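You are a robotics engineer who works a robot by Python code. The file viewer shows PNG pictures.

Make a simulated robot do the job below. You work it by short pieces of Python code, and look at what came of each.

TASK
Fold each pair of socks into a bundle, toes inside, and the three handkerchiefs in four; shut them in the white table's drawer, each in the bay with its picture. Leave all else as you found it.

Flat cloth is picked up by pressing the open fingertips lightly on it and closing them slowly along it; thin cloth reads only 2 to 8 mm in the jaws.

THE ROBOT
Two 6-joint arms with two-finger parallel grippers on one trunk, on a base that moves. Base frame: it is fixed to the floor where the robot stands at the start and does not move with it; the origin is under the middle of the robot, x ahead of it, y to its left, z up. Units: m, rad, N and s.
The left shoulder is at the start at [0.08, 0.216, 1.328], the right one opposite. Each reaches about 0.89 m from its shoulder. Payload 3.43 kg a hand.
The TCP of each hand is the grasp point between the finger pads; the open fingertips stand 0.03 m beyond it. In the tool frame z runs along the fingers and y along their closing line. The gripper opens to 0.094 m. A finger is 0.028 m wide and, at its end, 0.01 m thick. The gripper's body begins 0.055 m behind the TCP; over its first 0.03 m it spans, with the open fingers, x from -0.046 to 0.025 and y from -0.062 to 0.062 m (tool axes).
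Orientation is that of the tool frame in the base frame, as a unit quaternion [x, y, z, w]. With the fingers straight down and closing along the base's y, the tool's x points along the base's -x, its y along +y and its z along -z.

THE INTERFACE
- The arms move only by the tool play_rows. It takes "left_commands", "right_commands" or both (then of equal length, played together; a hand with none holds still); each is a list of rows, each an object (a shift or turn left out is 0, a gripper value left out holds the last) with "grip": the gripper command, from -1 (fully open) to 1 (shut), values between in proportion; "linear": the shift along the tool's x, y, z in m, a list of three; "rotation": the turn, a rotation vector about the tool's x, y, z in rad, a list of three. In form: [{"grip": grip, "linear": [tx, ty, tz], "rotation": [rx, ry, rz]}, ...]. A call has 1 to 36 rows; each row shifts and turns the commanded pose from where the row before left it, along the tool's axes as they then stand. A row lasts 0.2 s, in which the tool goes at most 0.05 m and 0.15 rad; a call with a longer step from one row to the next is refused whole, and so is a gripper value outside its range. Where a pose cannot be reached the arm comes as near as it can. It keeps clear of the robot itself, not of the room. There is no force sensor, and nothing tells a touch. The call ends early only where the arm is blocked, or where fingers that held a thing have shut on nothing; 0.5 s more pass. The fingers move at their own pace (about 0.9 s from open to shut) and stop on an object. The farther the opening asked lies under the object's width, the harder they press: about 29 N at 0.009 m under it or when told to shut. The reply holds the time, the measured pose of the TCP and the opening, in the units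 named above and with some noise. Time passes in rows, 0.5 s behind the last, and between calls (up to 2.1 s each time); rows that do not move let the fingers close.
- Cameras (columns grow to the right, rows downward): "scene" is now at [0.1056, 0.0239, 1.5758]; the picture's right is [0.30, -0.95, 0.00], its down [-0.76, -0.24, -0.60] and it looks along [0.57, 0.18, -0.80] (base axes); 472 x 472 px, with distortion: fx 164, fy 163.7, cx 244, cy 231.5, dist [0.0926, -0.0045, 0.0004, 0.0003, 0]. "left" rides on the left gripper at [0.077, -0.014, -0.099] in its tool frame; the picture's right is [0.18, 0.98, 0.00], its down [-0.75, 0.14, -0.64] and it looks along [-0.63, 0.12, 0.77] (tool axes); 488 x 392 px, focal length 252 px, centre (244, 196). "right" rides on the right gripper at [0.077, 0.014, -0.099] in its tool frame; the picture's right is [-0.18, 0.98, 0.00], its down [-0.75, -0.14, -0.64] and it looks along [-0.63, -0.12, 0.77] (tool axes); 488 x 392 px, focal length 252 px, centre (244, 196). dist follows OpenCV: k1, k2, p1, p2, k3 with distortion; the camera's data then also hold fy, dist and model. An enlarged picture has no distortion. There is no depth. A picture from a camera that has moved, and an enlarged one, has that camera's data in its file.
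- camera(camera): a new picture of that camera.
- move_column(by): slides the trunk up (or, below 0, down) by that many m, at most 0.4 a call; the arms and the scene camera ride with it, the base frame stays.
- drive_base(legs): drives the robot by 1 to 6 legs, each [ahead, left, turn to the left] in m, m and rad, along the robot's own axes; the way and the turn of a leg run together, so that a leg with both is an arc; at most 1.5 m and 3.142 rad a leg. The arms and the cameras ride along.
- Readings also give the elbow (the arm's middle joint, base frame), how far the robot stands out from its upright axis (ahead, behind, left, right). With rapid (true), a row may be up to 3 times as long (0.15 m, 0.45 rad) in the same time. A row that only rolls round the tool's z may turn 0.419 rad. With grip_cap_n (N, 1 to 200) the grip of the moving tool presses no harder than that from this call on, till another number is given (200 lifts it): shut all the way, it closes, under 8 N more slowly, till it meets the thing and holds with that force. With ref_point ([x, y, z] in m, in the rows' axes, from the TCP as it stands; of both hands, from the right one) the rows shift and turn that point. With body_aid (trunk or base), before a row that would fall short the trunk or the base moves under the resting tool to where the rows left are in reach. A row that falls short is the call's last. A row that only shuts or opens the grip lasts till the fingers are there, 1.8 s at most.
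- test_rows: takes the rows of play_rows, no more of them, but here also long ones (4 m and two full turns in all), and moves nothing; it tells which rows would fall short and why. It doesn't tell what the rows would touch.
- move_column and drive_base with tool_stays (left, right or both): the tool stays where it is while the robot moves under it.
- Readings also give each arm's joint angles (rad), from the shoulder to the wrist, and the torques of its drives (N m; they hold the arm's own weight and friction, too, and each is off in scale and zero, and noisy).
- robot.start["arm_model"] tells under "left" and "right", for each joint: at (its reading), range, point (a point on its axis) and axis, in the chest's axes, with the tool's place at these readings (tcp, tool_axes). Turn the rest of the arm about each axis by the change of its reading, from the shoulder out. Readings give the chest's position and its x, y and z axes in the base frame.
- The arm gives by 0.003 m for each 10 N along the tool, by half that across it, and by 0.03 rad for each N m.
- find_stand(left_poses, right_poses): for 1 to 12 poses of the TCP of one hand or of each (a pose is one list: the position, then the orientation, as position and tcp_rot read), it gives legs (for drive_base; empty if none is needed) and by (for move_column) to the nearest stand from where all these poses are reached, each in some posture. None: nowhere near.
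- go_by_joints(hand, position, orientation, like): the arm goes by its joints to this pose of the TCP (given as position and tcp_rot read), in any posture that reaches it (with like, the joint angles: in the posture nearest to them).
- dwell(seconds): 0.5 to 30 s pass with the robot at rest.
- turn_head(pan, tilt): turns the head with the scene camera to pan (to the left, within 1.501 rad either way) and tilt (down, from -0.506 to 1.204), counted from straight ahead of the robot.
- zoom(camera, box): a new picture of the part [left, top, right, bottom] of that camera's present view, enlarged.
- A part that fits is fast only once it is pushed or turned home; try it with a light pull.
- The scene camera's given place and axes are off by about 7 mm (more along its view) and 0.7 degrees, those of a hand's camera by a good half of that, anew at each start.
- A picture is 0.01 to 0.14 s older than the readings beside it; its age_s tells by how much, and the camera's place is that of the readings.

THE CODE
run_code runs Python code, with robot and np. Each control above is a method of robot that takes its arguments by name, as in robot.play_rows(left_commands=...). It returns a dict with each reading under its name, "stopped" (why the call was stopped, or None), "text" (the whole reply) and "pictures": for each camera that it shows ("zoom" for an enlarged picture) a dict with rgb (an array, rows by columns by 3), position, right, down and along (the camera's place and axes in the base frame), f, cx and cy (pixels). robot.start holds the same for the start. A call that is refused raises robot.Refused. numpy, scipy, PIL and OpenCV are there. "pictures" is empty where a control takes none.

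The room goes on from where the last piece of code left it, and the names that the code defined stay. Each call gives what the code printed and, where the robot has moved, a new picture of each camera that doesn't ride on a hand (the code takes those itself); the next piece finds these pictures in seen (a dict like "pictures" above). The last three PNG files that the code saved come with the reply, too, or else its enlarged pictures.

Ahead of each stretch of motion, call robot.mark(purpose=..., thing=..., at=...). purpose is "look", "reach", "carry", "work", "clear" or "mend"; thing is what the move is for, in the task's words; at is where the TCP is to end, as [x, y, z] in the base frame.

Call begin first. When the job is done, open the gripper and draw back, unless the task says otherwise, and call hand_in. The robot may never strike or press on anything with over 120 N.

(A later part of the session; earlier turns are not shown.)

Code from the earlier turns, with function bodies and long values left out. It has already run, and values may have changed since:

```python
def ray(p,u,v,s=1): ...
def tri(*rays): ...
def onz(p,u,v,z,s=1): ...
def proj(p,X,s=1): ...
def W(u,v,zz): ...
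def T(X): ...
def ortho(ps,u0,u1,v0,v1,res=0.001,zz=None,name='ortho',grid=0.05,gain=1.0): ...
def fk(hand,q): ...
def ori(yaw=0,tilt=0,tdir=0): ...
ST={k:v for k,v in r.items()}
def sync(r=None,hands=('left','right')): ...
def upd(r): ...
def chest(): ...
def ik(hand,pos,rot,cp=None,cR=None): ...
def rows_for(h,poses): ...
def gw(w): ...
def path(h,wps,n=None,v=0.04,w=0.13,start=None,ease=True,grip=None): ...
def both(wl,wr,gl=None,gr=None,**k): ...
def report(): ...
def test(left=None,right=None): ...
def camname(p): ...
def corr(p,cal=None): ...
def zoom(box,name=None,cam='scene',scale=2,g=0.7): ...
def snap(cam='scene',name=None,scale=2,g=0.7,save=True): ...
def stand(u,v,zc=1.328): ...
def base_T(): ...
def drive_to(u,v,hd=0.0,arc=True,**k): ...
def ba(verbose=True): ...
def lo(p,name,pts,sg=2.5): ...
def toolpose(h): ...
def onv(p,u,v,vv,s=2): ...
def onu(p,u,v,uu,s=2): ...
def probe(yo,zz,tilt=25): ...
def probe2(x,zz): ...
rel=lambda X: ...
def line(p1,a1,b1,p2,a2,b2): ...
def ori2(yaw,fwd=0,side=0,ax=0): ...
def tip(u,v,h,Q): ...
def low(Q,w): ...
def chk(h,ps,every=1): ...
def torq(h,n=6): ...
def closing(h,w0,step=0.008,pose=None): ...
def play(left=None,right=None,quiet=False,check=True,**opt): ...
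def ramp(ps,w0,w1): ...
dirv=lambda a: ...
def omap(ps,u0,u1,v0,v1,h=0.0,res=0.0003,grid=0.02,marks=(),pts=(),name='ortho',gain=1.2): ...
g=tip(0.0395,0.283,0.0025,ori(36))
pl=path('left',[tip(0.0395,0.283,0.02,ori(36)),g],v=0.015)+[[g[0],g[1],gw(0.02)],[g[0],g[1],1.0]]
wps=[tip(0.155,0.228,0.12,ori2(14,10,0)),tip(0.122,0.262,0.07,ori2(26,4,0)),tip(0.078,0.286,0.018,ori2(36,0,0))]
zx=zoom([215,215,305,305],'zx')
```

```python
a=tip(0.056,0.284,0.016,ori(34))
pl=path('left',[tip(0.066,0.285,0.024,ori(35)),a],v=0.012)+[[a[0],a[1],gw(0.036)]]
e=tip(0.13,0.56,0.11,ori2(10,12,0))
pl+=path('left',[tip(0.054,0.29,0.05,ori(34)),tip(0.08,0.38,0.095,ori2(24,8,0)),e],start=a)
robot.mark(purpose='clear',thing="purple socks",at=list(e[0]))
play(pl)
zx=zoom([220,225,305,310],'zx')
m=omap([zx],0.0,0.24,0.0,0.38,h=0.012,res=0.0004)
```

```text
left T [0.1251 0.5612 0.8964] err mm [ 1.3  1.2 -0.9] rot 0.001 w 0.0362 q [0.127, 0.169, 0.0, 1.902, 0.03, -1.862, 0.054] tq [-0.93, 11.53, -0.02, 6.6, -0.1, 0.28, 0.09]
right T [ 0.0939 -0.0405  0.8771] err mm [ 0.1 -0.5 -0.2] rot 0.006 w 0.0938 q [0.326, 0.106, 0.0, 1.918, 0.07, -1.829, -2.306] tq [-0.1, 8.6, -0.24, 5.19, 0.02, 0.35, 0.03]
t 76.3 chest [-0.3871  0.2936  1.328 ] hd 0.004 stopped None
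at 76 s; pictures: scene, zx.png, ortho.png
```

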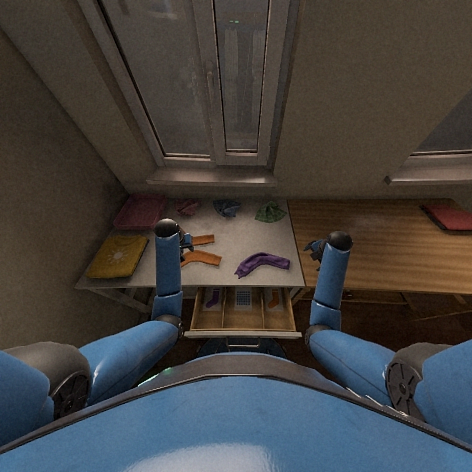

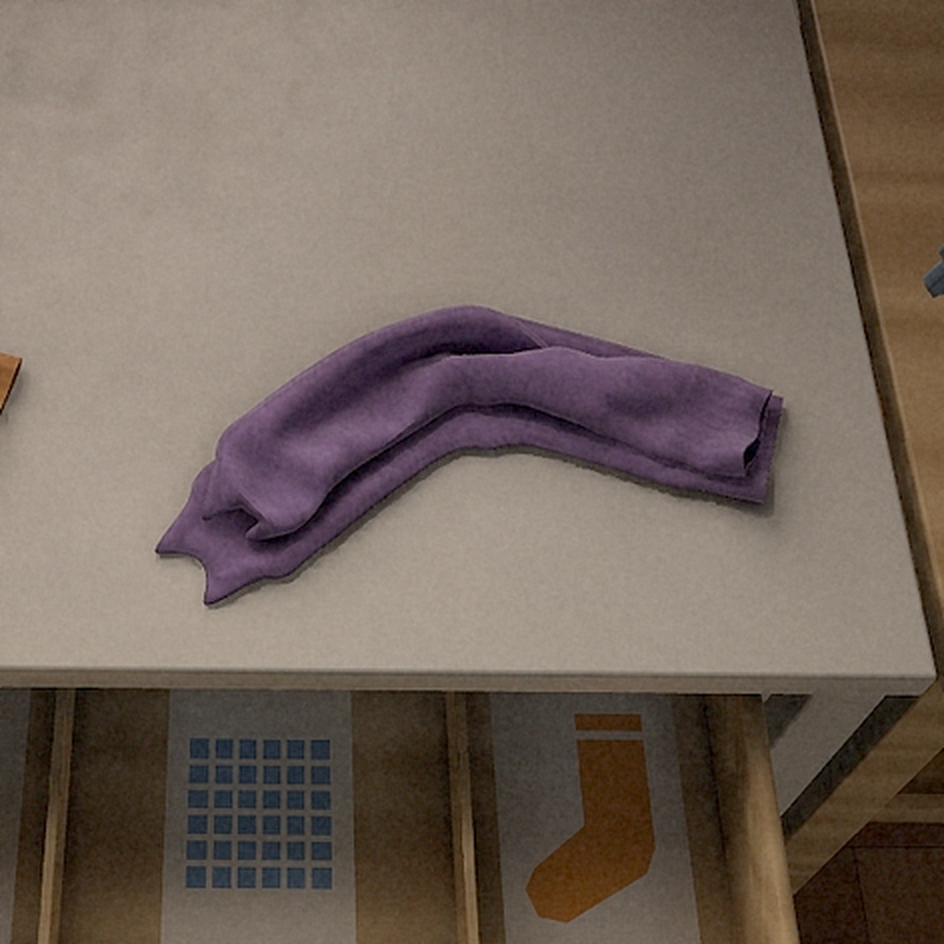

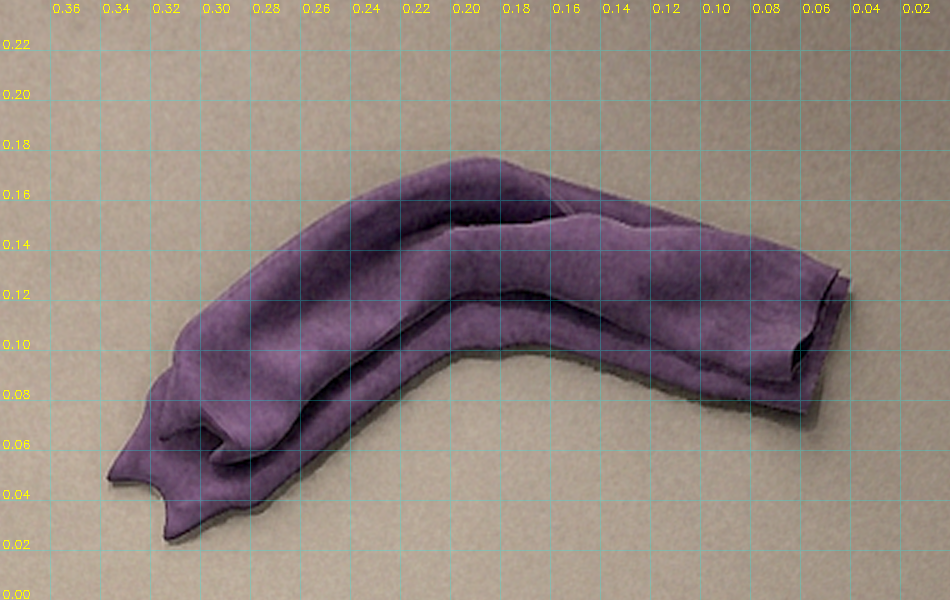

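```python
Qg=ori(127,35,-53); lw=low(Qg,0.075)
g=tip(0.067,0.295,0.0015+lw,Qg)
hv=tip(0.063,0.30,0.05,Qg)
pr=path('right',[tip(0.085,0.17,0.085,ori(122,15,-40)),hv],grip=gw(0.078))+path('right',[g],start=hv,v=0.016)
chk('right',[hv,g,tip(0.116,0.198,0.03,ori(108,50,108))])
robot.mark(purpose='reach',thing="purple socks' toes",at=list(g[0]))
play(right=pr)
r6=snap('right','right0')
play(right=[[g[0],g[1],gw(0.03)],[g[0],g[1],1.0]])
r6=snap('right'); l6=snap('left')
```

```text
0 [0.053 0.314 0.833] [-0.85  0.23  1.51  0.62 -1.83  1.5 ] 0.546 el [-0.23  0.17  0.98]
1 [0.057 0.309 0.792] [-0.83  0.23  1.39  0.61 -1.72  1.44] 0.571 el [-0.23  0.17  0.98]
2 [0.123 0.176 0.807] [ 0.11  0.38  1.1  -0.81 -1.83  1.92] 0.618 el [-0.14  0.06  1.  ]
left T [0.125  0.5611 0.8962] err mm [ 1.3  1.1 -1.1] rot 0.002 w 0.0362 q [0.126, 0.168, 0.0, 1.902, 0.028, -1.862, 0.056] tq [-0.84, 11.61, -0.09, 6.38, -0.03, 0.19, 0.06]
right T [0.0561 0.3085 0.7926] err mm [-0.5 -0.3  0.5] rot 0.004 w 0.0778 q [-0.834, 0.223, 0.0, 1.395, -0.606, -1.716, -1.438] tq [-0.01, 10.48, -0.35, 4.63, -0.68, 0.18, 0.04]
t 79.7 chest [-0.3871  0.2938  1.328 ] hd 0.004 stopped None
left T [0.125  0.5611 0.8962] err mm [ 1.3  1.1 -1.1] rot 0.002 w 0.0362 q [0.126, 0.168, 0.0, 1.902, 0.028, -1.862, 0.056] tq [-0.75, 11.75, -0.12, 6.4, -0.02, 0.19, 0.04]
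right T [0.0566 0.309  0.7928] err mm [0.  0.3 0.7] rot 0.002 w 0.005 q [-0.834, 0.227, 0.0, 1.389, -0.607, -1.717, -1.44] tq [-0.26, 9.99, -0.15, 4.84, -0.56, 0.07, 0.06]
t 82.2 chest [-0.3871  0.2938  1.328 ] hd 0.004 stopped None
at 82 s; pictures: scene, right0.png, right.png, left.png
```

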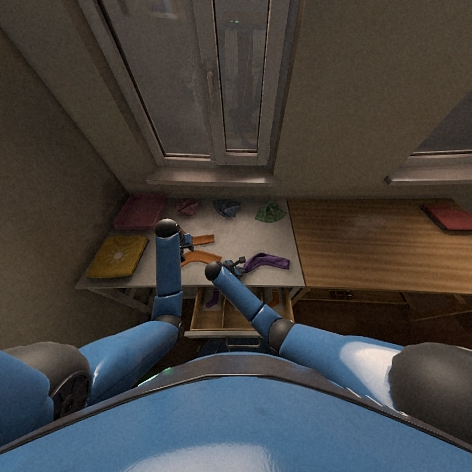

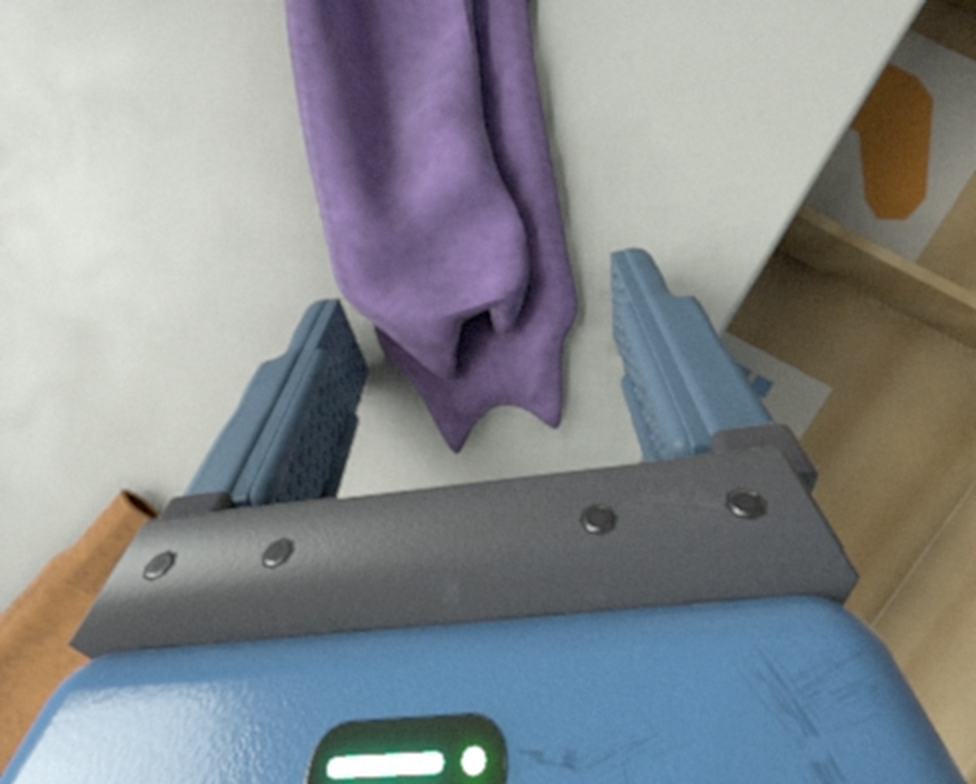

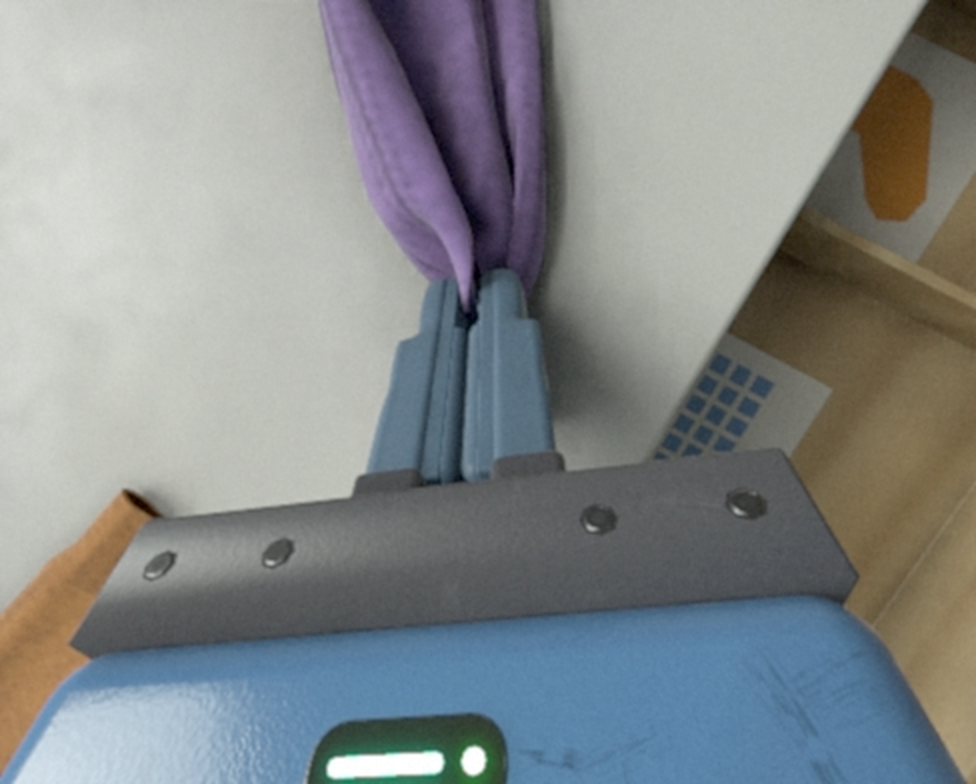

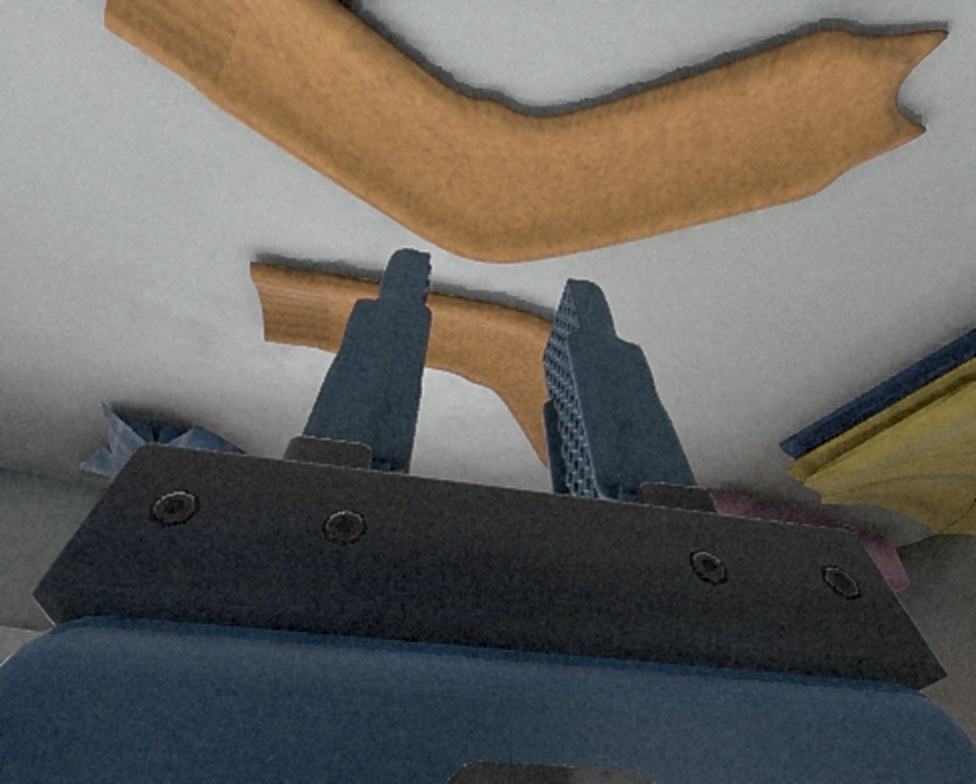

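```python
wps=[tip(0.078,0.278,0.05,ori(124,12,-56)),tip(0.098,0.24,0.072,ori(116,15,116)),tip(0.114,0.205,0.058,ori(110,38,110)),tip(0.121,0.188,0.034,ori(108,50,108))]
robot.mark(purpose='work',thing="purple socks' toes",at=list(wps[-1][0]))
play(right=path('right',wps,v=0.02,w=0.11))
zx=zoom([225,225,305,305],'zx'); r6=snap('right')
m=omap([zx],0.0,0.24,0.0,0.38,h=0.015,res=0.0004)
```

```text
left T [0.1252 0.5609 0.8962] err mm [ 1.4  0.9 -1.1] rot 0.002 w 0.0362 q [0.126, 0.168, 0.0, 1.902, 0.028, -1.862, 0.056] tq [-0.82, 11.74, -0.06, 6.19, -0.06, 0.2, 0.06]
right T [0.129  0.1657 0.8118] err mm [ 0.9 -0.4  0.5] rot 0.007 w 0.0048 q [0.133, 0.396, 0.0, 1.086, 0.806, -1.843, -1.937] tq [-0.61, 12.22, -0.31, 4.83, 0.74, -0.21, 0.17]
t 85.6 chest [-0.3869  0.2935  1.328 ] hd 0.004 stopped None
at 86 s; pictures: scene, zx.png, right.png, ortho.png
```

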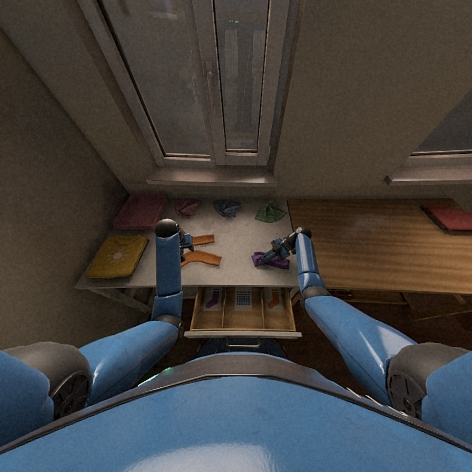

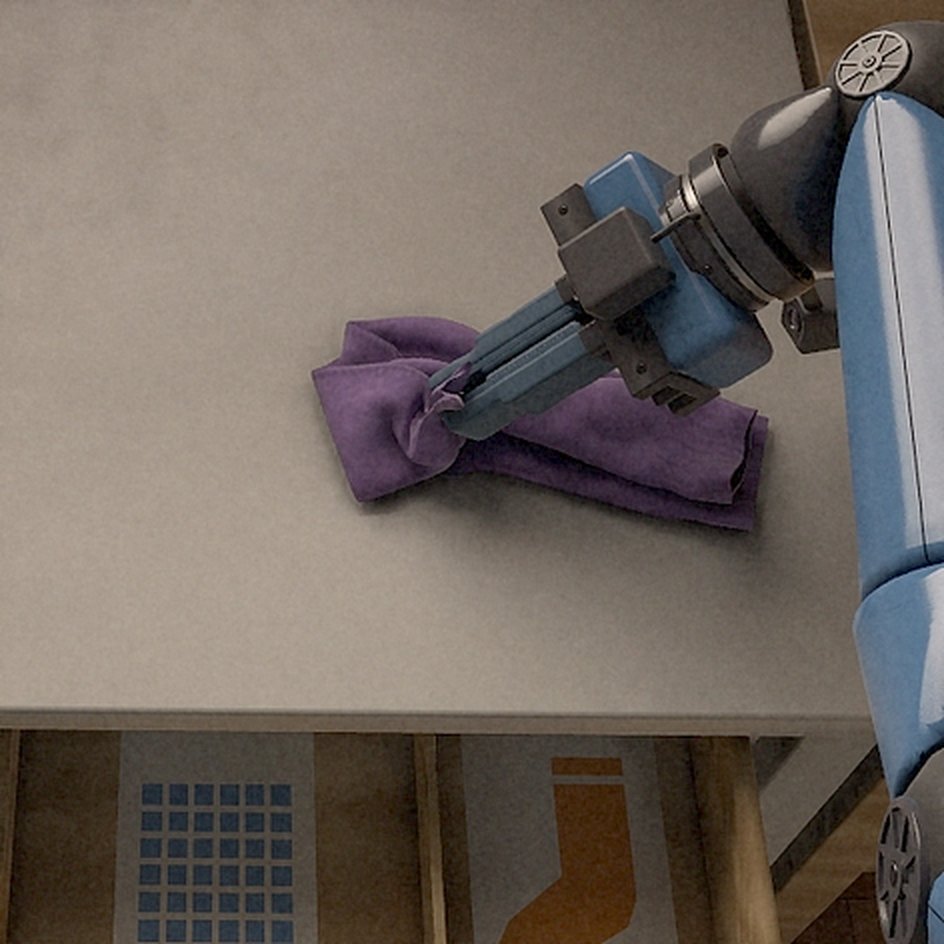

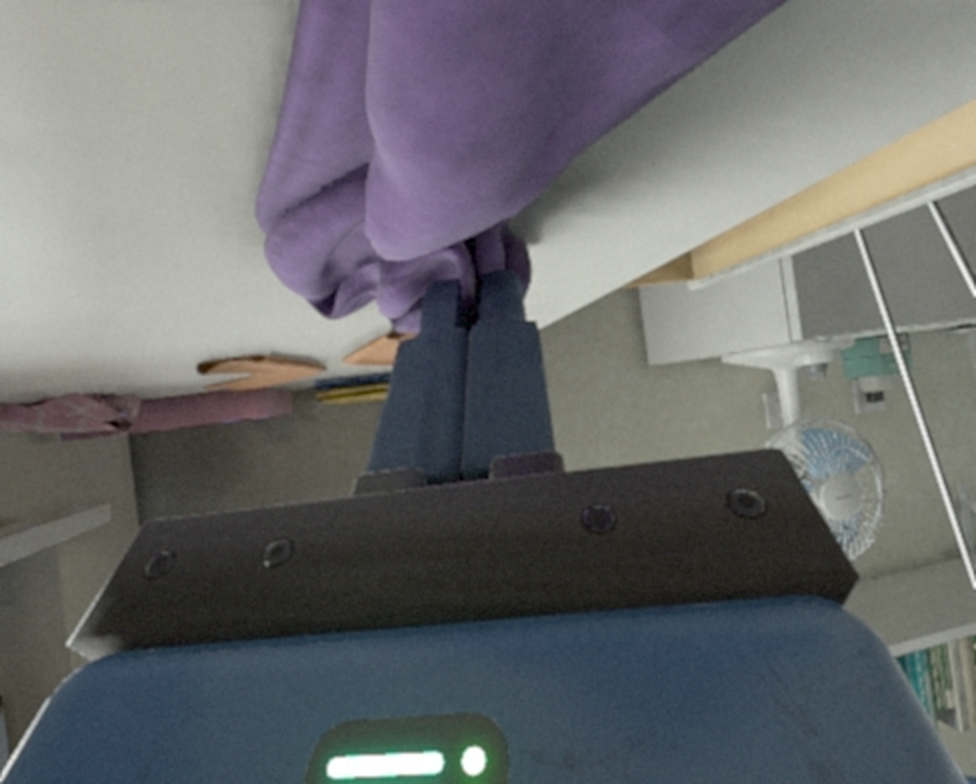

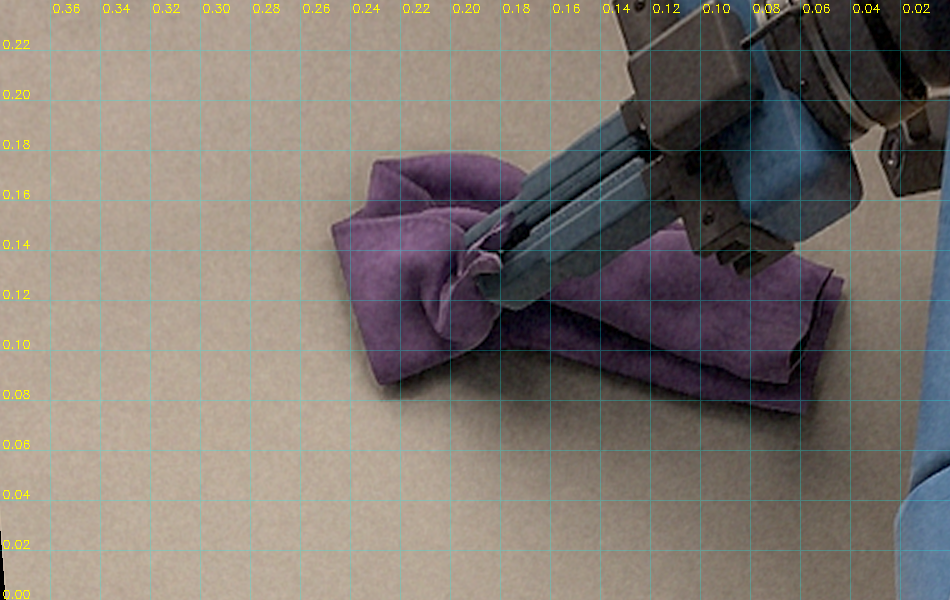

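```python
a=tip(0.124,0.18,0.032,ori(108,52,108))
pr=path('right',[a])+[[a[0],a[1],gw(0.04)]]
e=tip(0.10,0.04,0.07,ori(75,35,75))
pr+=path('right',[tip(0.131,0.155,0.045,ori(106,50,106)),tip(0.125,0.10,0.075,ori(92,42,92)),e],start=a,v=0.025,grip=gw(0.078))
robot.mark(purpose='clear',thing="purple socks' toes",at=list(e[0]))
play(right=pr)
zx=zoom([235,230,305,300],'zx'); r6=snap('right')
m=omap([zx],0.0,0.24,0.0,0.30,h=0.015,res=0.0003)
```

```text
left T [0.125  0.5611 0.8963] err mm [ 1.3  1.1 -1. ] rot 0.002 w 0.0362 q [0.126, 0.168, 0.0, 1.902, 0.028, -1.862, 0.056] tq [-0.91, 11.43, -0.1, 6.44, -0.05, 0.2, 0.06]
right T [0.0959 0.0235 0.8523] err mm [ 0.3  0.1 -0.3] rot 0.004 w 0.078 q [0.431, 0.152, 0.0, 1.674, 0.639, -1.874, -1.552] tq [-0.33, 9.69, -0.09, 4.91, 0.54, 0.11, 0.08]
t 88.6 chest [-0.3871  0.2937  1.328 ] hd 0.004 stopped None
at 89 s; pictures: scene, zx.png, right.png, ortho.png
```

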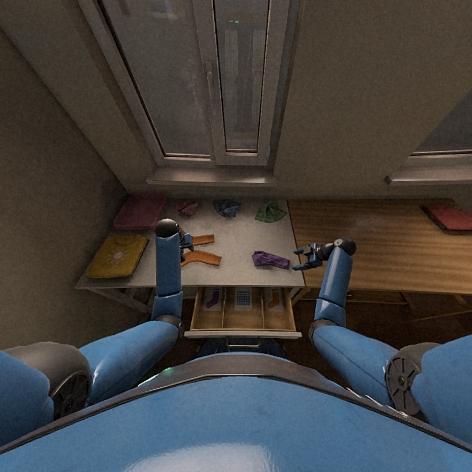

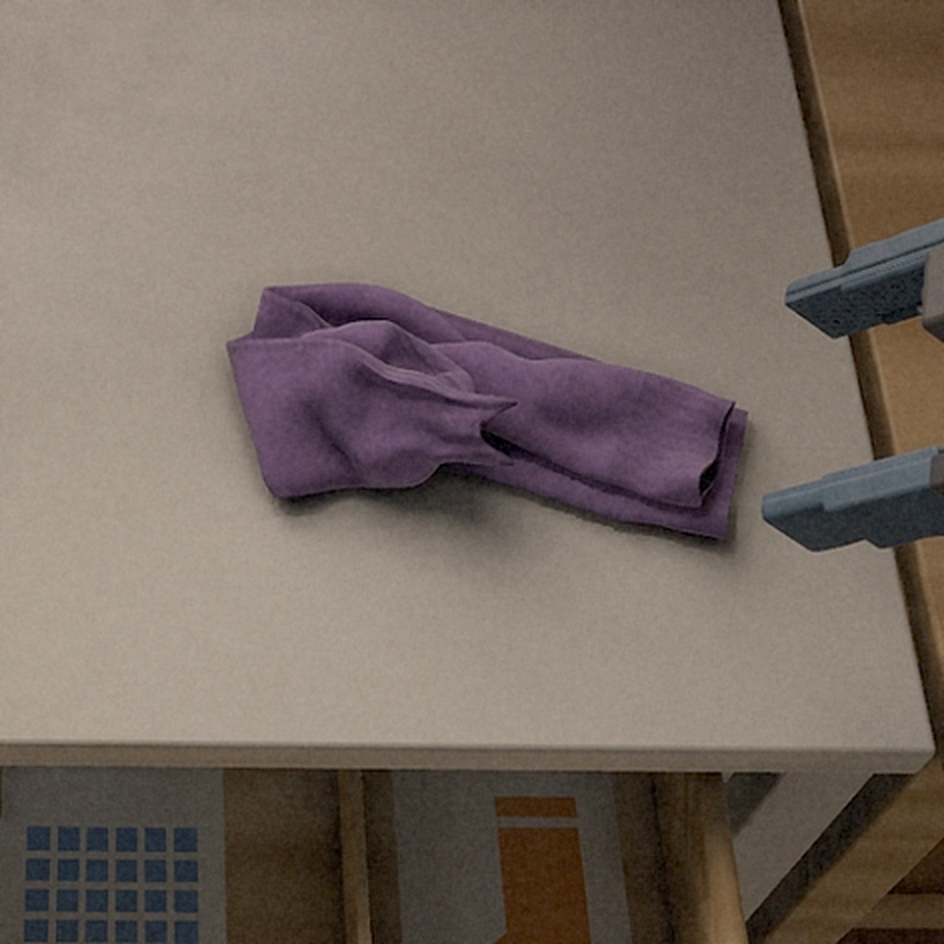

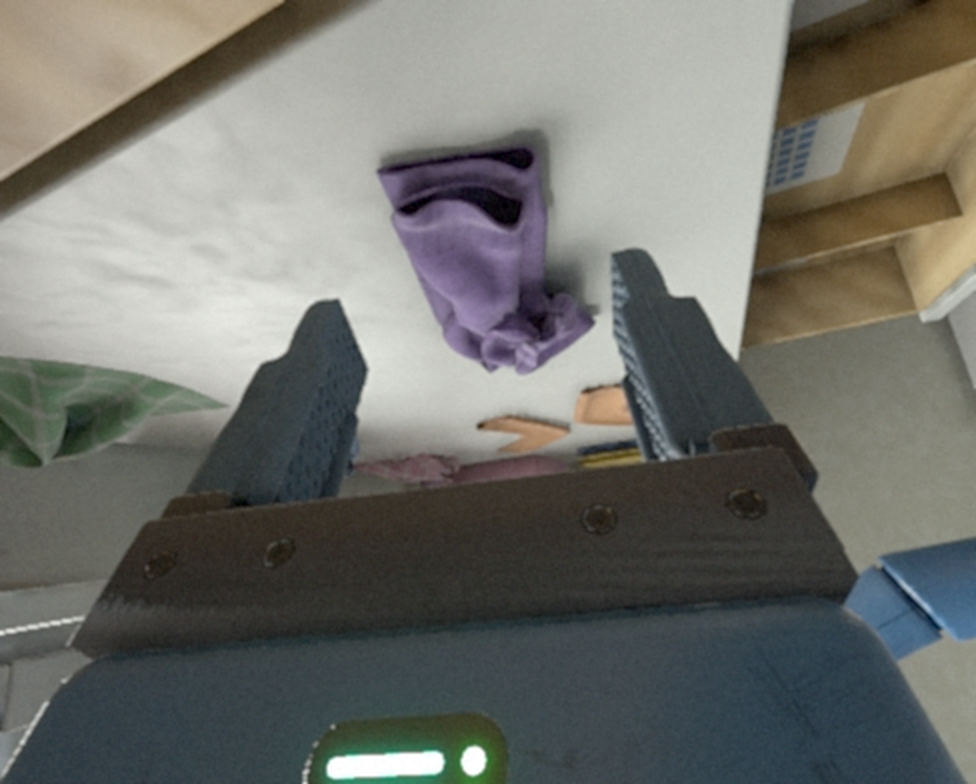

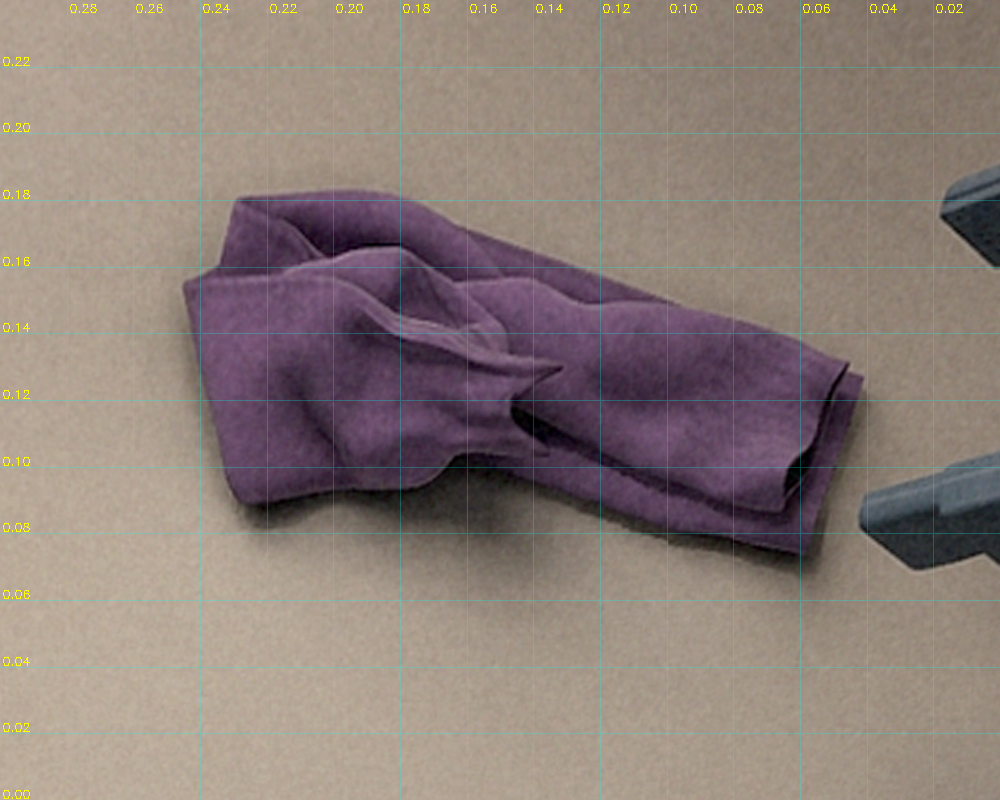

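```python
Qg=ori(74,35,74); lw=low(Qg,0.078)
g=tip(0.110,0.073,0.0015+lw,Qg)
robot.mark(purpose='reach',thing="purple socks' cuffs",at=list(g[0]))
play(right=path('right',[tip(0.108,0.066,0.035,Qg),g],v=0.02)+[[g[0],g[1],gw(0.03)],[g[0],g[1],1.0]])
r6=snap('right','right0')
if ST['right_width']>0.003:
    wps=[tip(0.114,0.088,0.052,ori(77,15,77)),tip(0.122,0.135,0.086,ori(85,12,-95)),tip(0.12,0.185,0.082,ori(92,36,-88)),tip(0.118,0.212,0.058,ori(95,50,-85))]
    robot.mark(purpose='work',thing="purple socks' cuffs",at=list(wps[-1][0]))
    play(right=path('right',wps,v=0.02,w=0.11))
    zx=zoom([235,230,305,300],'zx'); r6=snap('right')
```

```text
left T [0.125  0.5611 0.8963] err mm [ 1.3  1.1 -1. ] rot 0.002 w 0.0362 q [0.126, 0.168, 0.0, 1.902, 0.028, -1.862, 0.056] tq [-0.84, 11.66, -0.12, 6.41, -0.03, 0.2, 0.06]
right T [0.1054 0.0566 0.7926] err mm [0.1 0.1 0.5] rot 0.007 w 0.0072 q [0.349, 0.129, 0.0, 1.515, 0.618, -1.672, -1.58] tq [-0.13, 9.0, -0.07, 4.79, 0.54, 0.15, 0.04]
t 91.8 chest [-0.387   0.2938  1.328 ] hd 0.004 stopped None
left T [0.1251 0.5612 0.8962] err mm [ 1.3  1.2 -1.1] rot 0.002 w 0.0362 q [0.126, 0.168, 0.0, 1.902, 0.028, -1.862, 0.056] tq [-0.7, 11.61, -0.11, 6.23, 0.03, 0.22, 0.05]
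right T [0.1163 0.2349 0.8355] err mm [0.3 0.  0.2] rot 0.003 w 0.0072 q [-0.649, 0.478, 0.0, 1.033, -0.771, -1.95, -1.138] tq [-0.39, 14.11, -0.28, 4.57, -0.77, -0.17, 0.01]
t 95.2 chest [-0.387  0.294  1.328] hd 0.004 stopped None
at 95 s; pictures: scene, right0.png, zx.png, right.png
```

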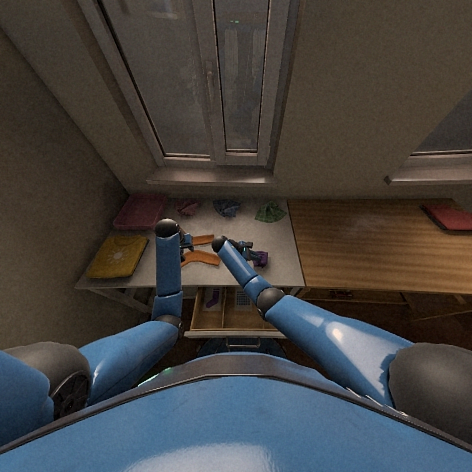

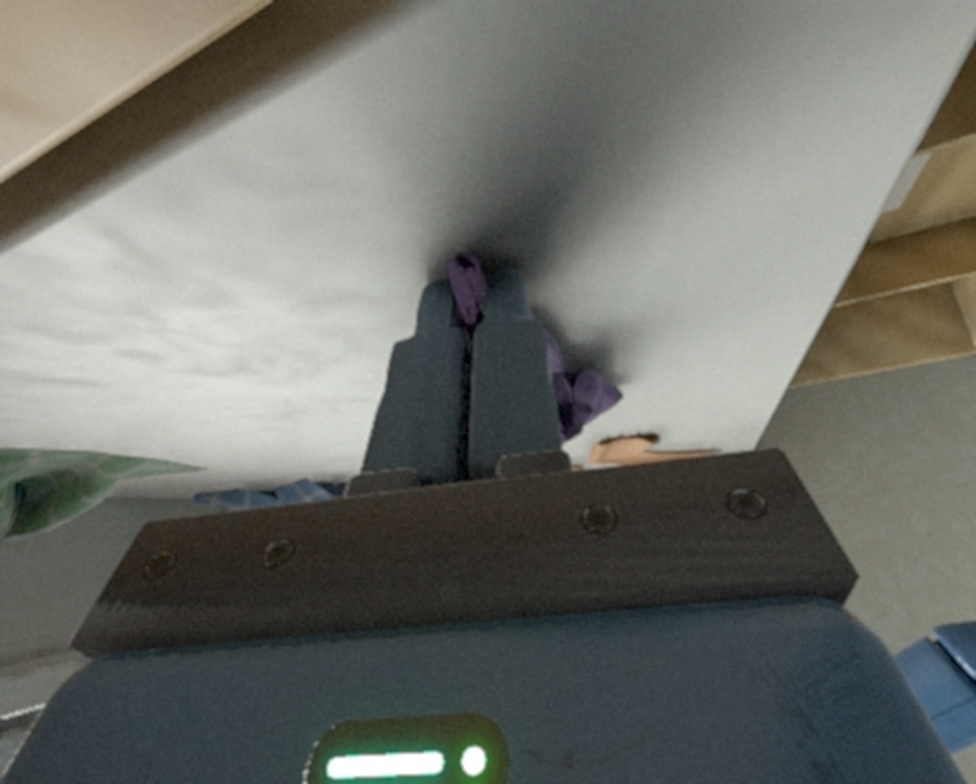

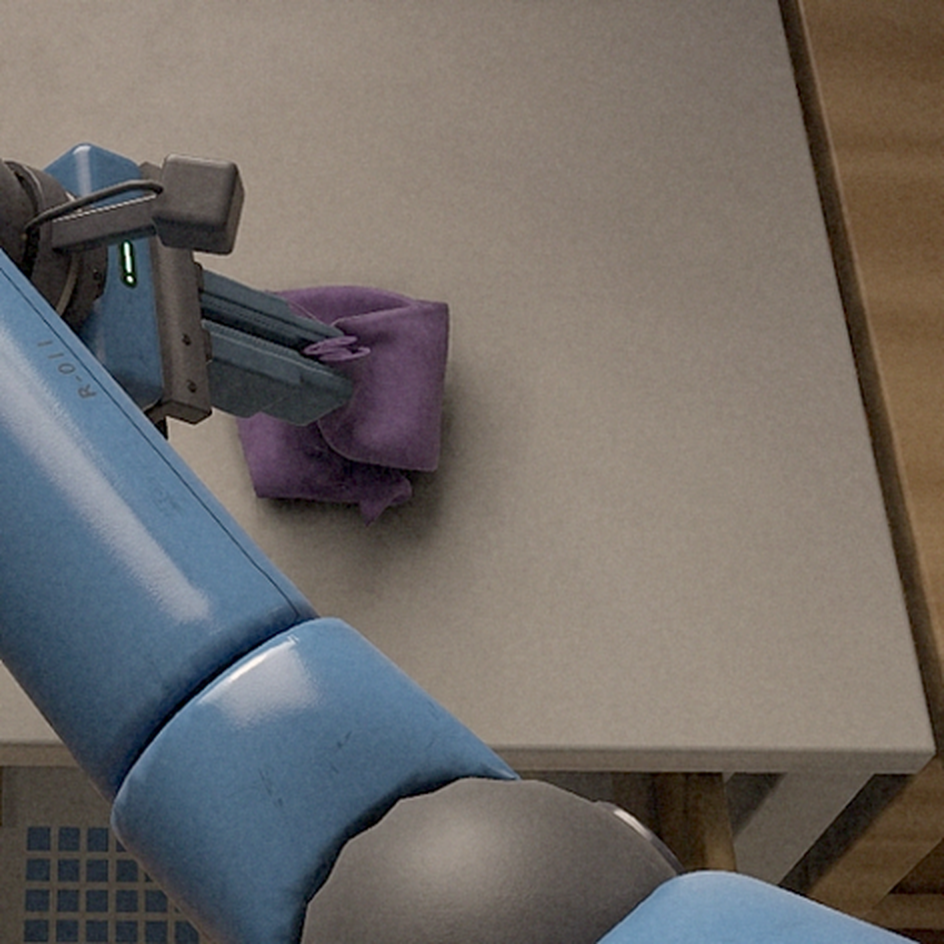

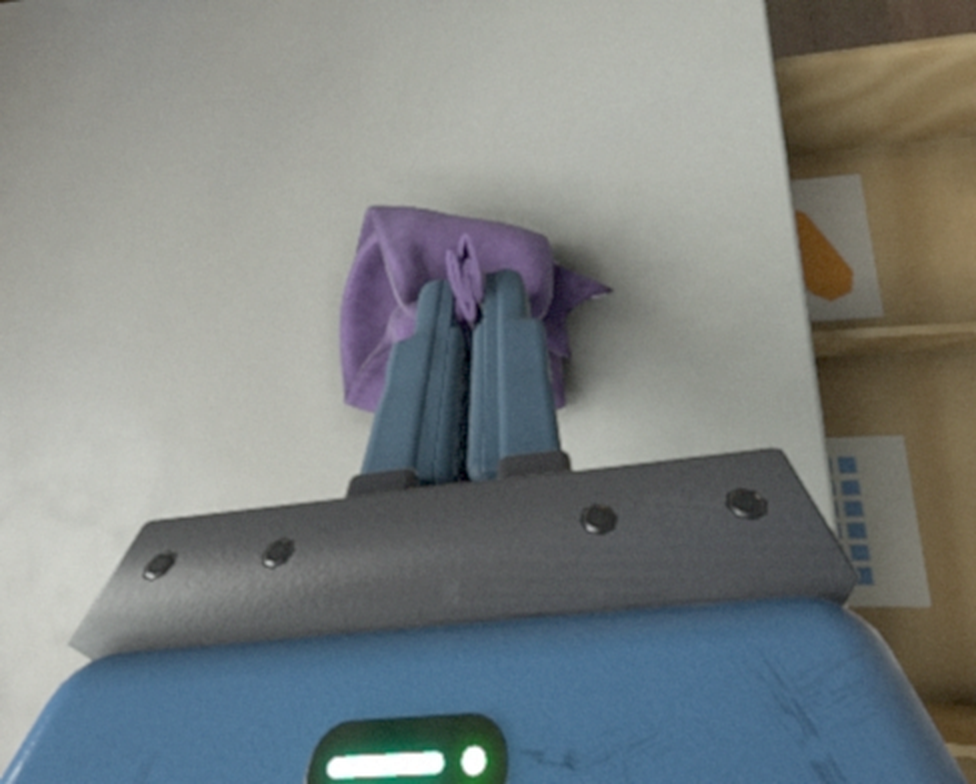

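```python
zx=zoom([245,245,280,280],'zx'); zy=zoom([220,90,340,186],'zy',cam='right')
m=omap([zx],0.04,0.22,0.1,0.30,h=0.02,res=0.00025)
```

```text
at 95 s; pictures: zx.png, zy.png, ortho.png
```

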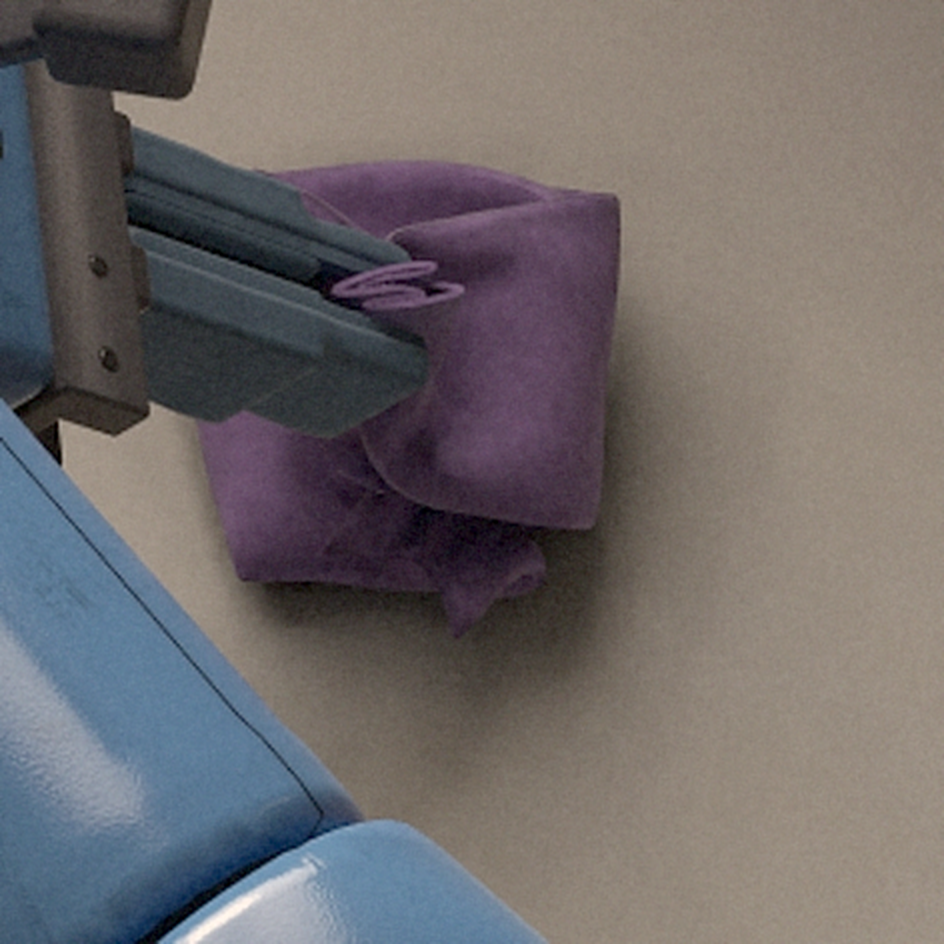

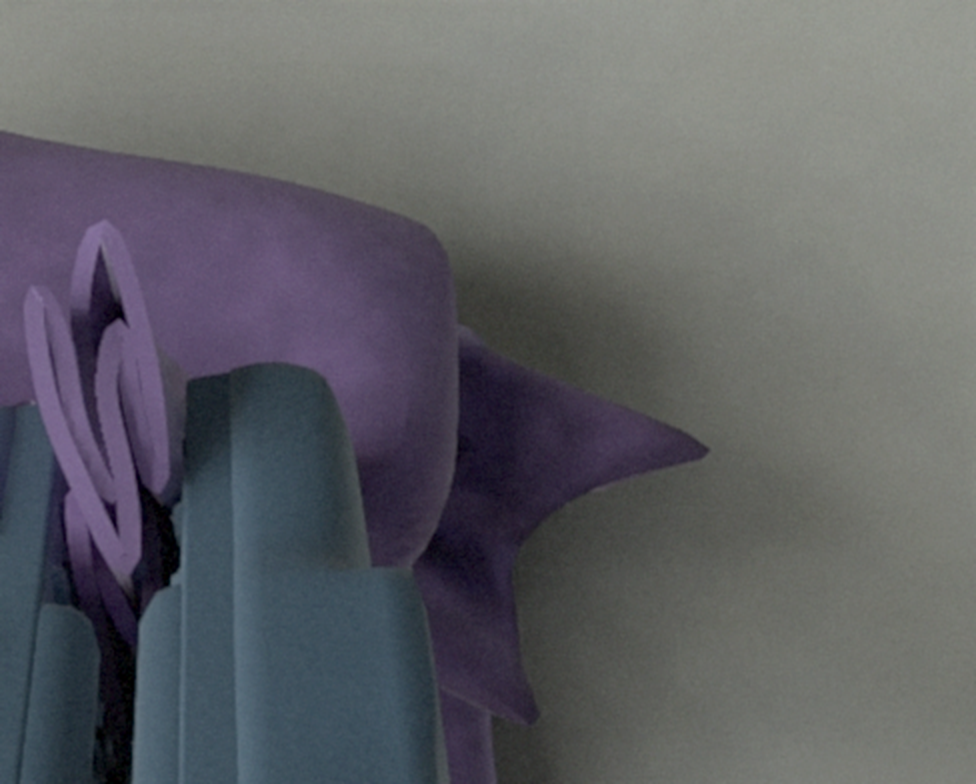

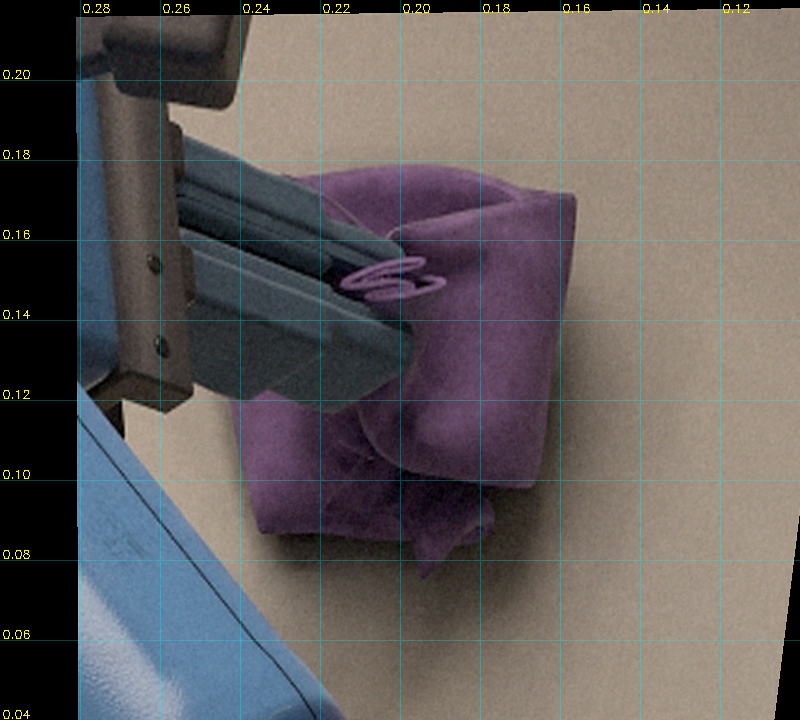

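```python
wps=[tip(0.12,0.185,0.078,ori(92,36,-88)),tip(0.122,0.135,0.078,ori(85,12,-95)),tip(0.116,0.095,0.052,ori(77,18,77)),tip(0.112,0.08,0.022,ori(74,40,74))]
robot.mark(purpose='mend',thing="purple socks' toes",at=list(wps[-1][0]))
play(right=path('right',wps,v=0.025,w=0.13))
zx=zoom([240,235,300,295],'zx')
m=omap([zx],0.04,0.22,0.04,0.30,h=0.02,res=0.00025)
```

```text
left T [0.125  0.5612 0.8962] err mm [ 1.2  1.2 -1.1] rot 0.002 w 0.0362 q [0.126, 0.168, 0.0, 1.902, 0.028, -1.862, 0.056] tq [-0.84, 11.67, -0.05, 6.38, -0.03, 0.21, 0.06]
right T [0.1072 0.0619 0.8033] err mm [0.5 0.4 0.3] rot 0.009 w 0.0072 q [0.368, 0.126, 0.0, 1.52, 0.702, -1.676, -1.588] tq [0.0, 8.96, -0.05, 5.07, 0.87, 0.13, 0.01]
t 98.8 chest [-0.3871  0.294   1.328 ] hd 0.004 stopped None
at 99 s; pictures: scene, zx.png, ortho.png
```

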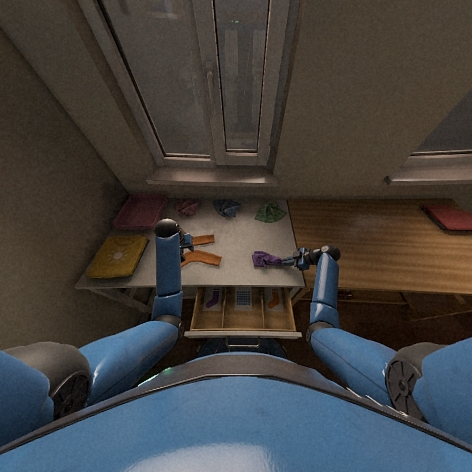

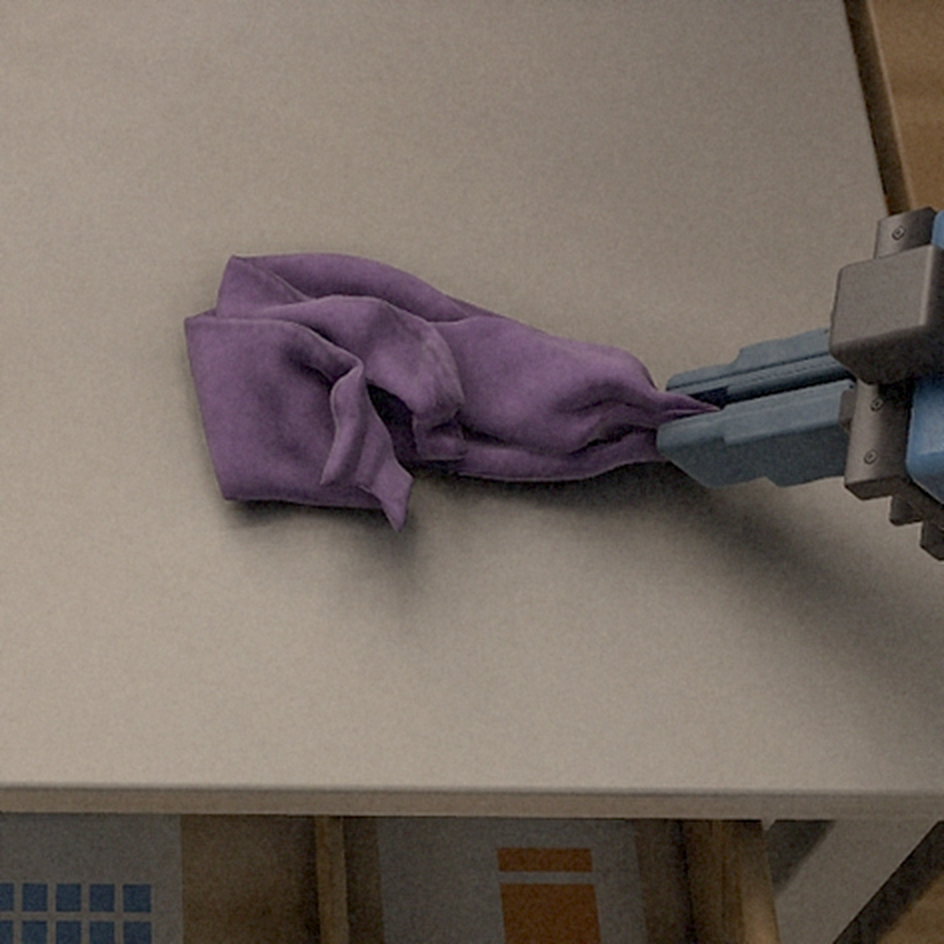

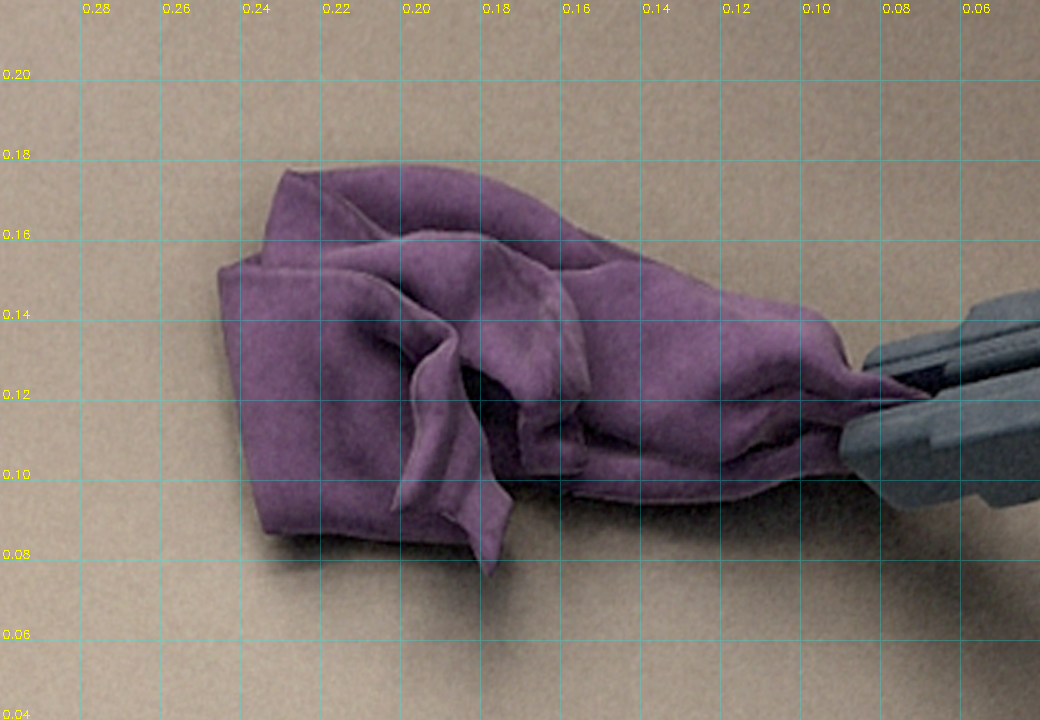

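```python
hv=tip(0.098,0.19,0.08,ori(0))
play(path('left',[tip(0.11,0.36,0.10,ori2(5,8,0)),hv],grip=gw(0.045)))
l6=snap('left'); zy=zoom([150,50,350,210],'zy',cam='left')
```

```text
left T [0.0992 0.1911 0.8672] err mm [ 1.2  1.1 -0.8] rot 0.004 w 0.0452 q [-0.668, 0.483, 0.0, 1.354, -0.003, -1.838, 0.663] tq [-0.5, 17.19, -0.04, 6.82, 0.04, 0.07, 0.02]
right T [0.1073 0.0617 0.8028] err mm [ 0.6  0.3 -0.2] rot 0.007 w 0.0072 q [0.368, 0.127, 0.0, 1.518, 0.702, -1.676, -1.59] tq [0.04, 9.04, -0.17, 5.25, 0.83, 0.12, 0.04]
t 101.5 chest [-0.387   0.2936  1.328 ] hd 0.004 stopped None
at 101 s; pictures: scene, left.png, zy.png
```

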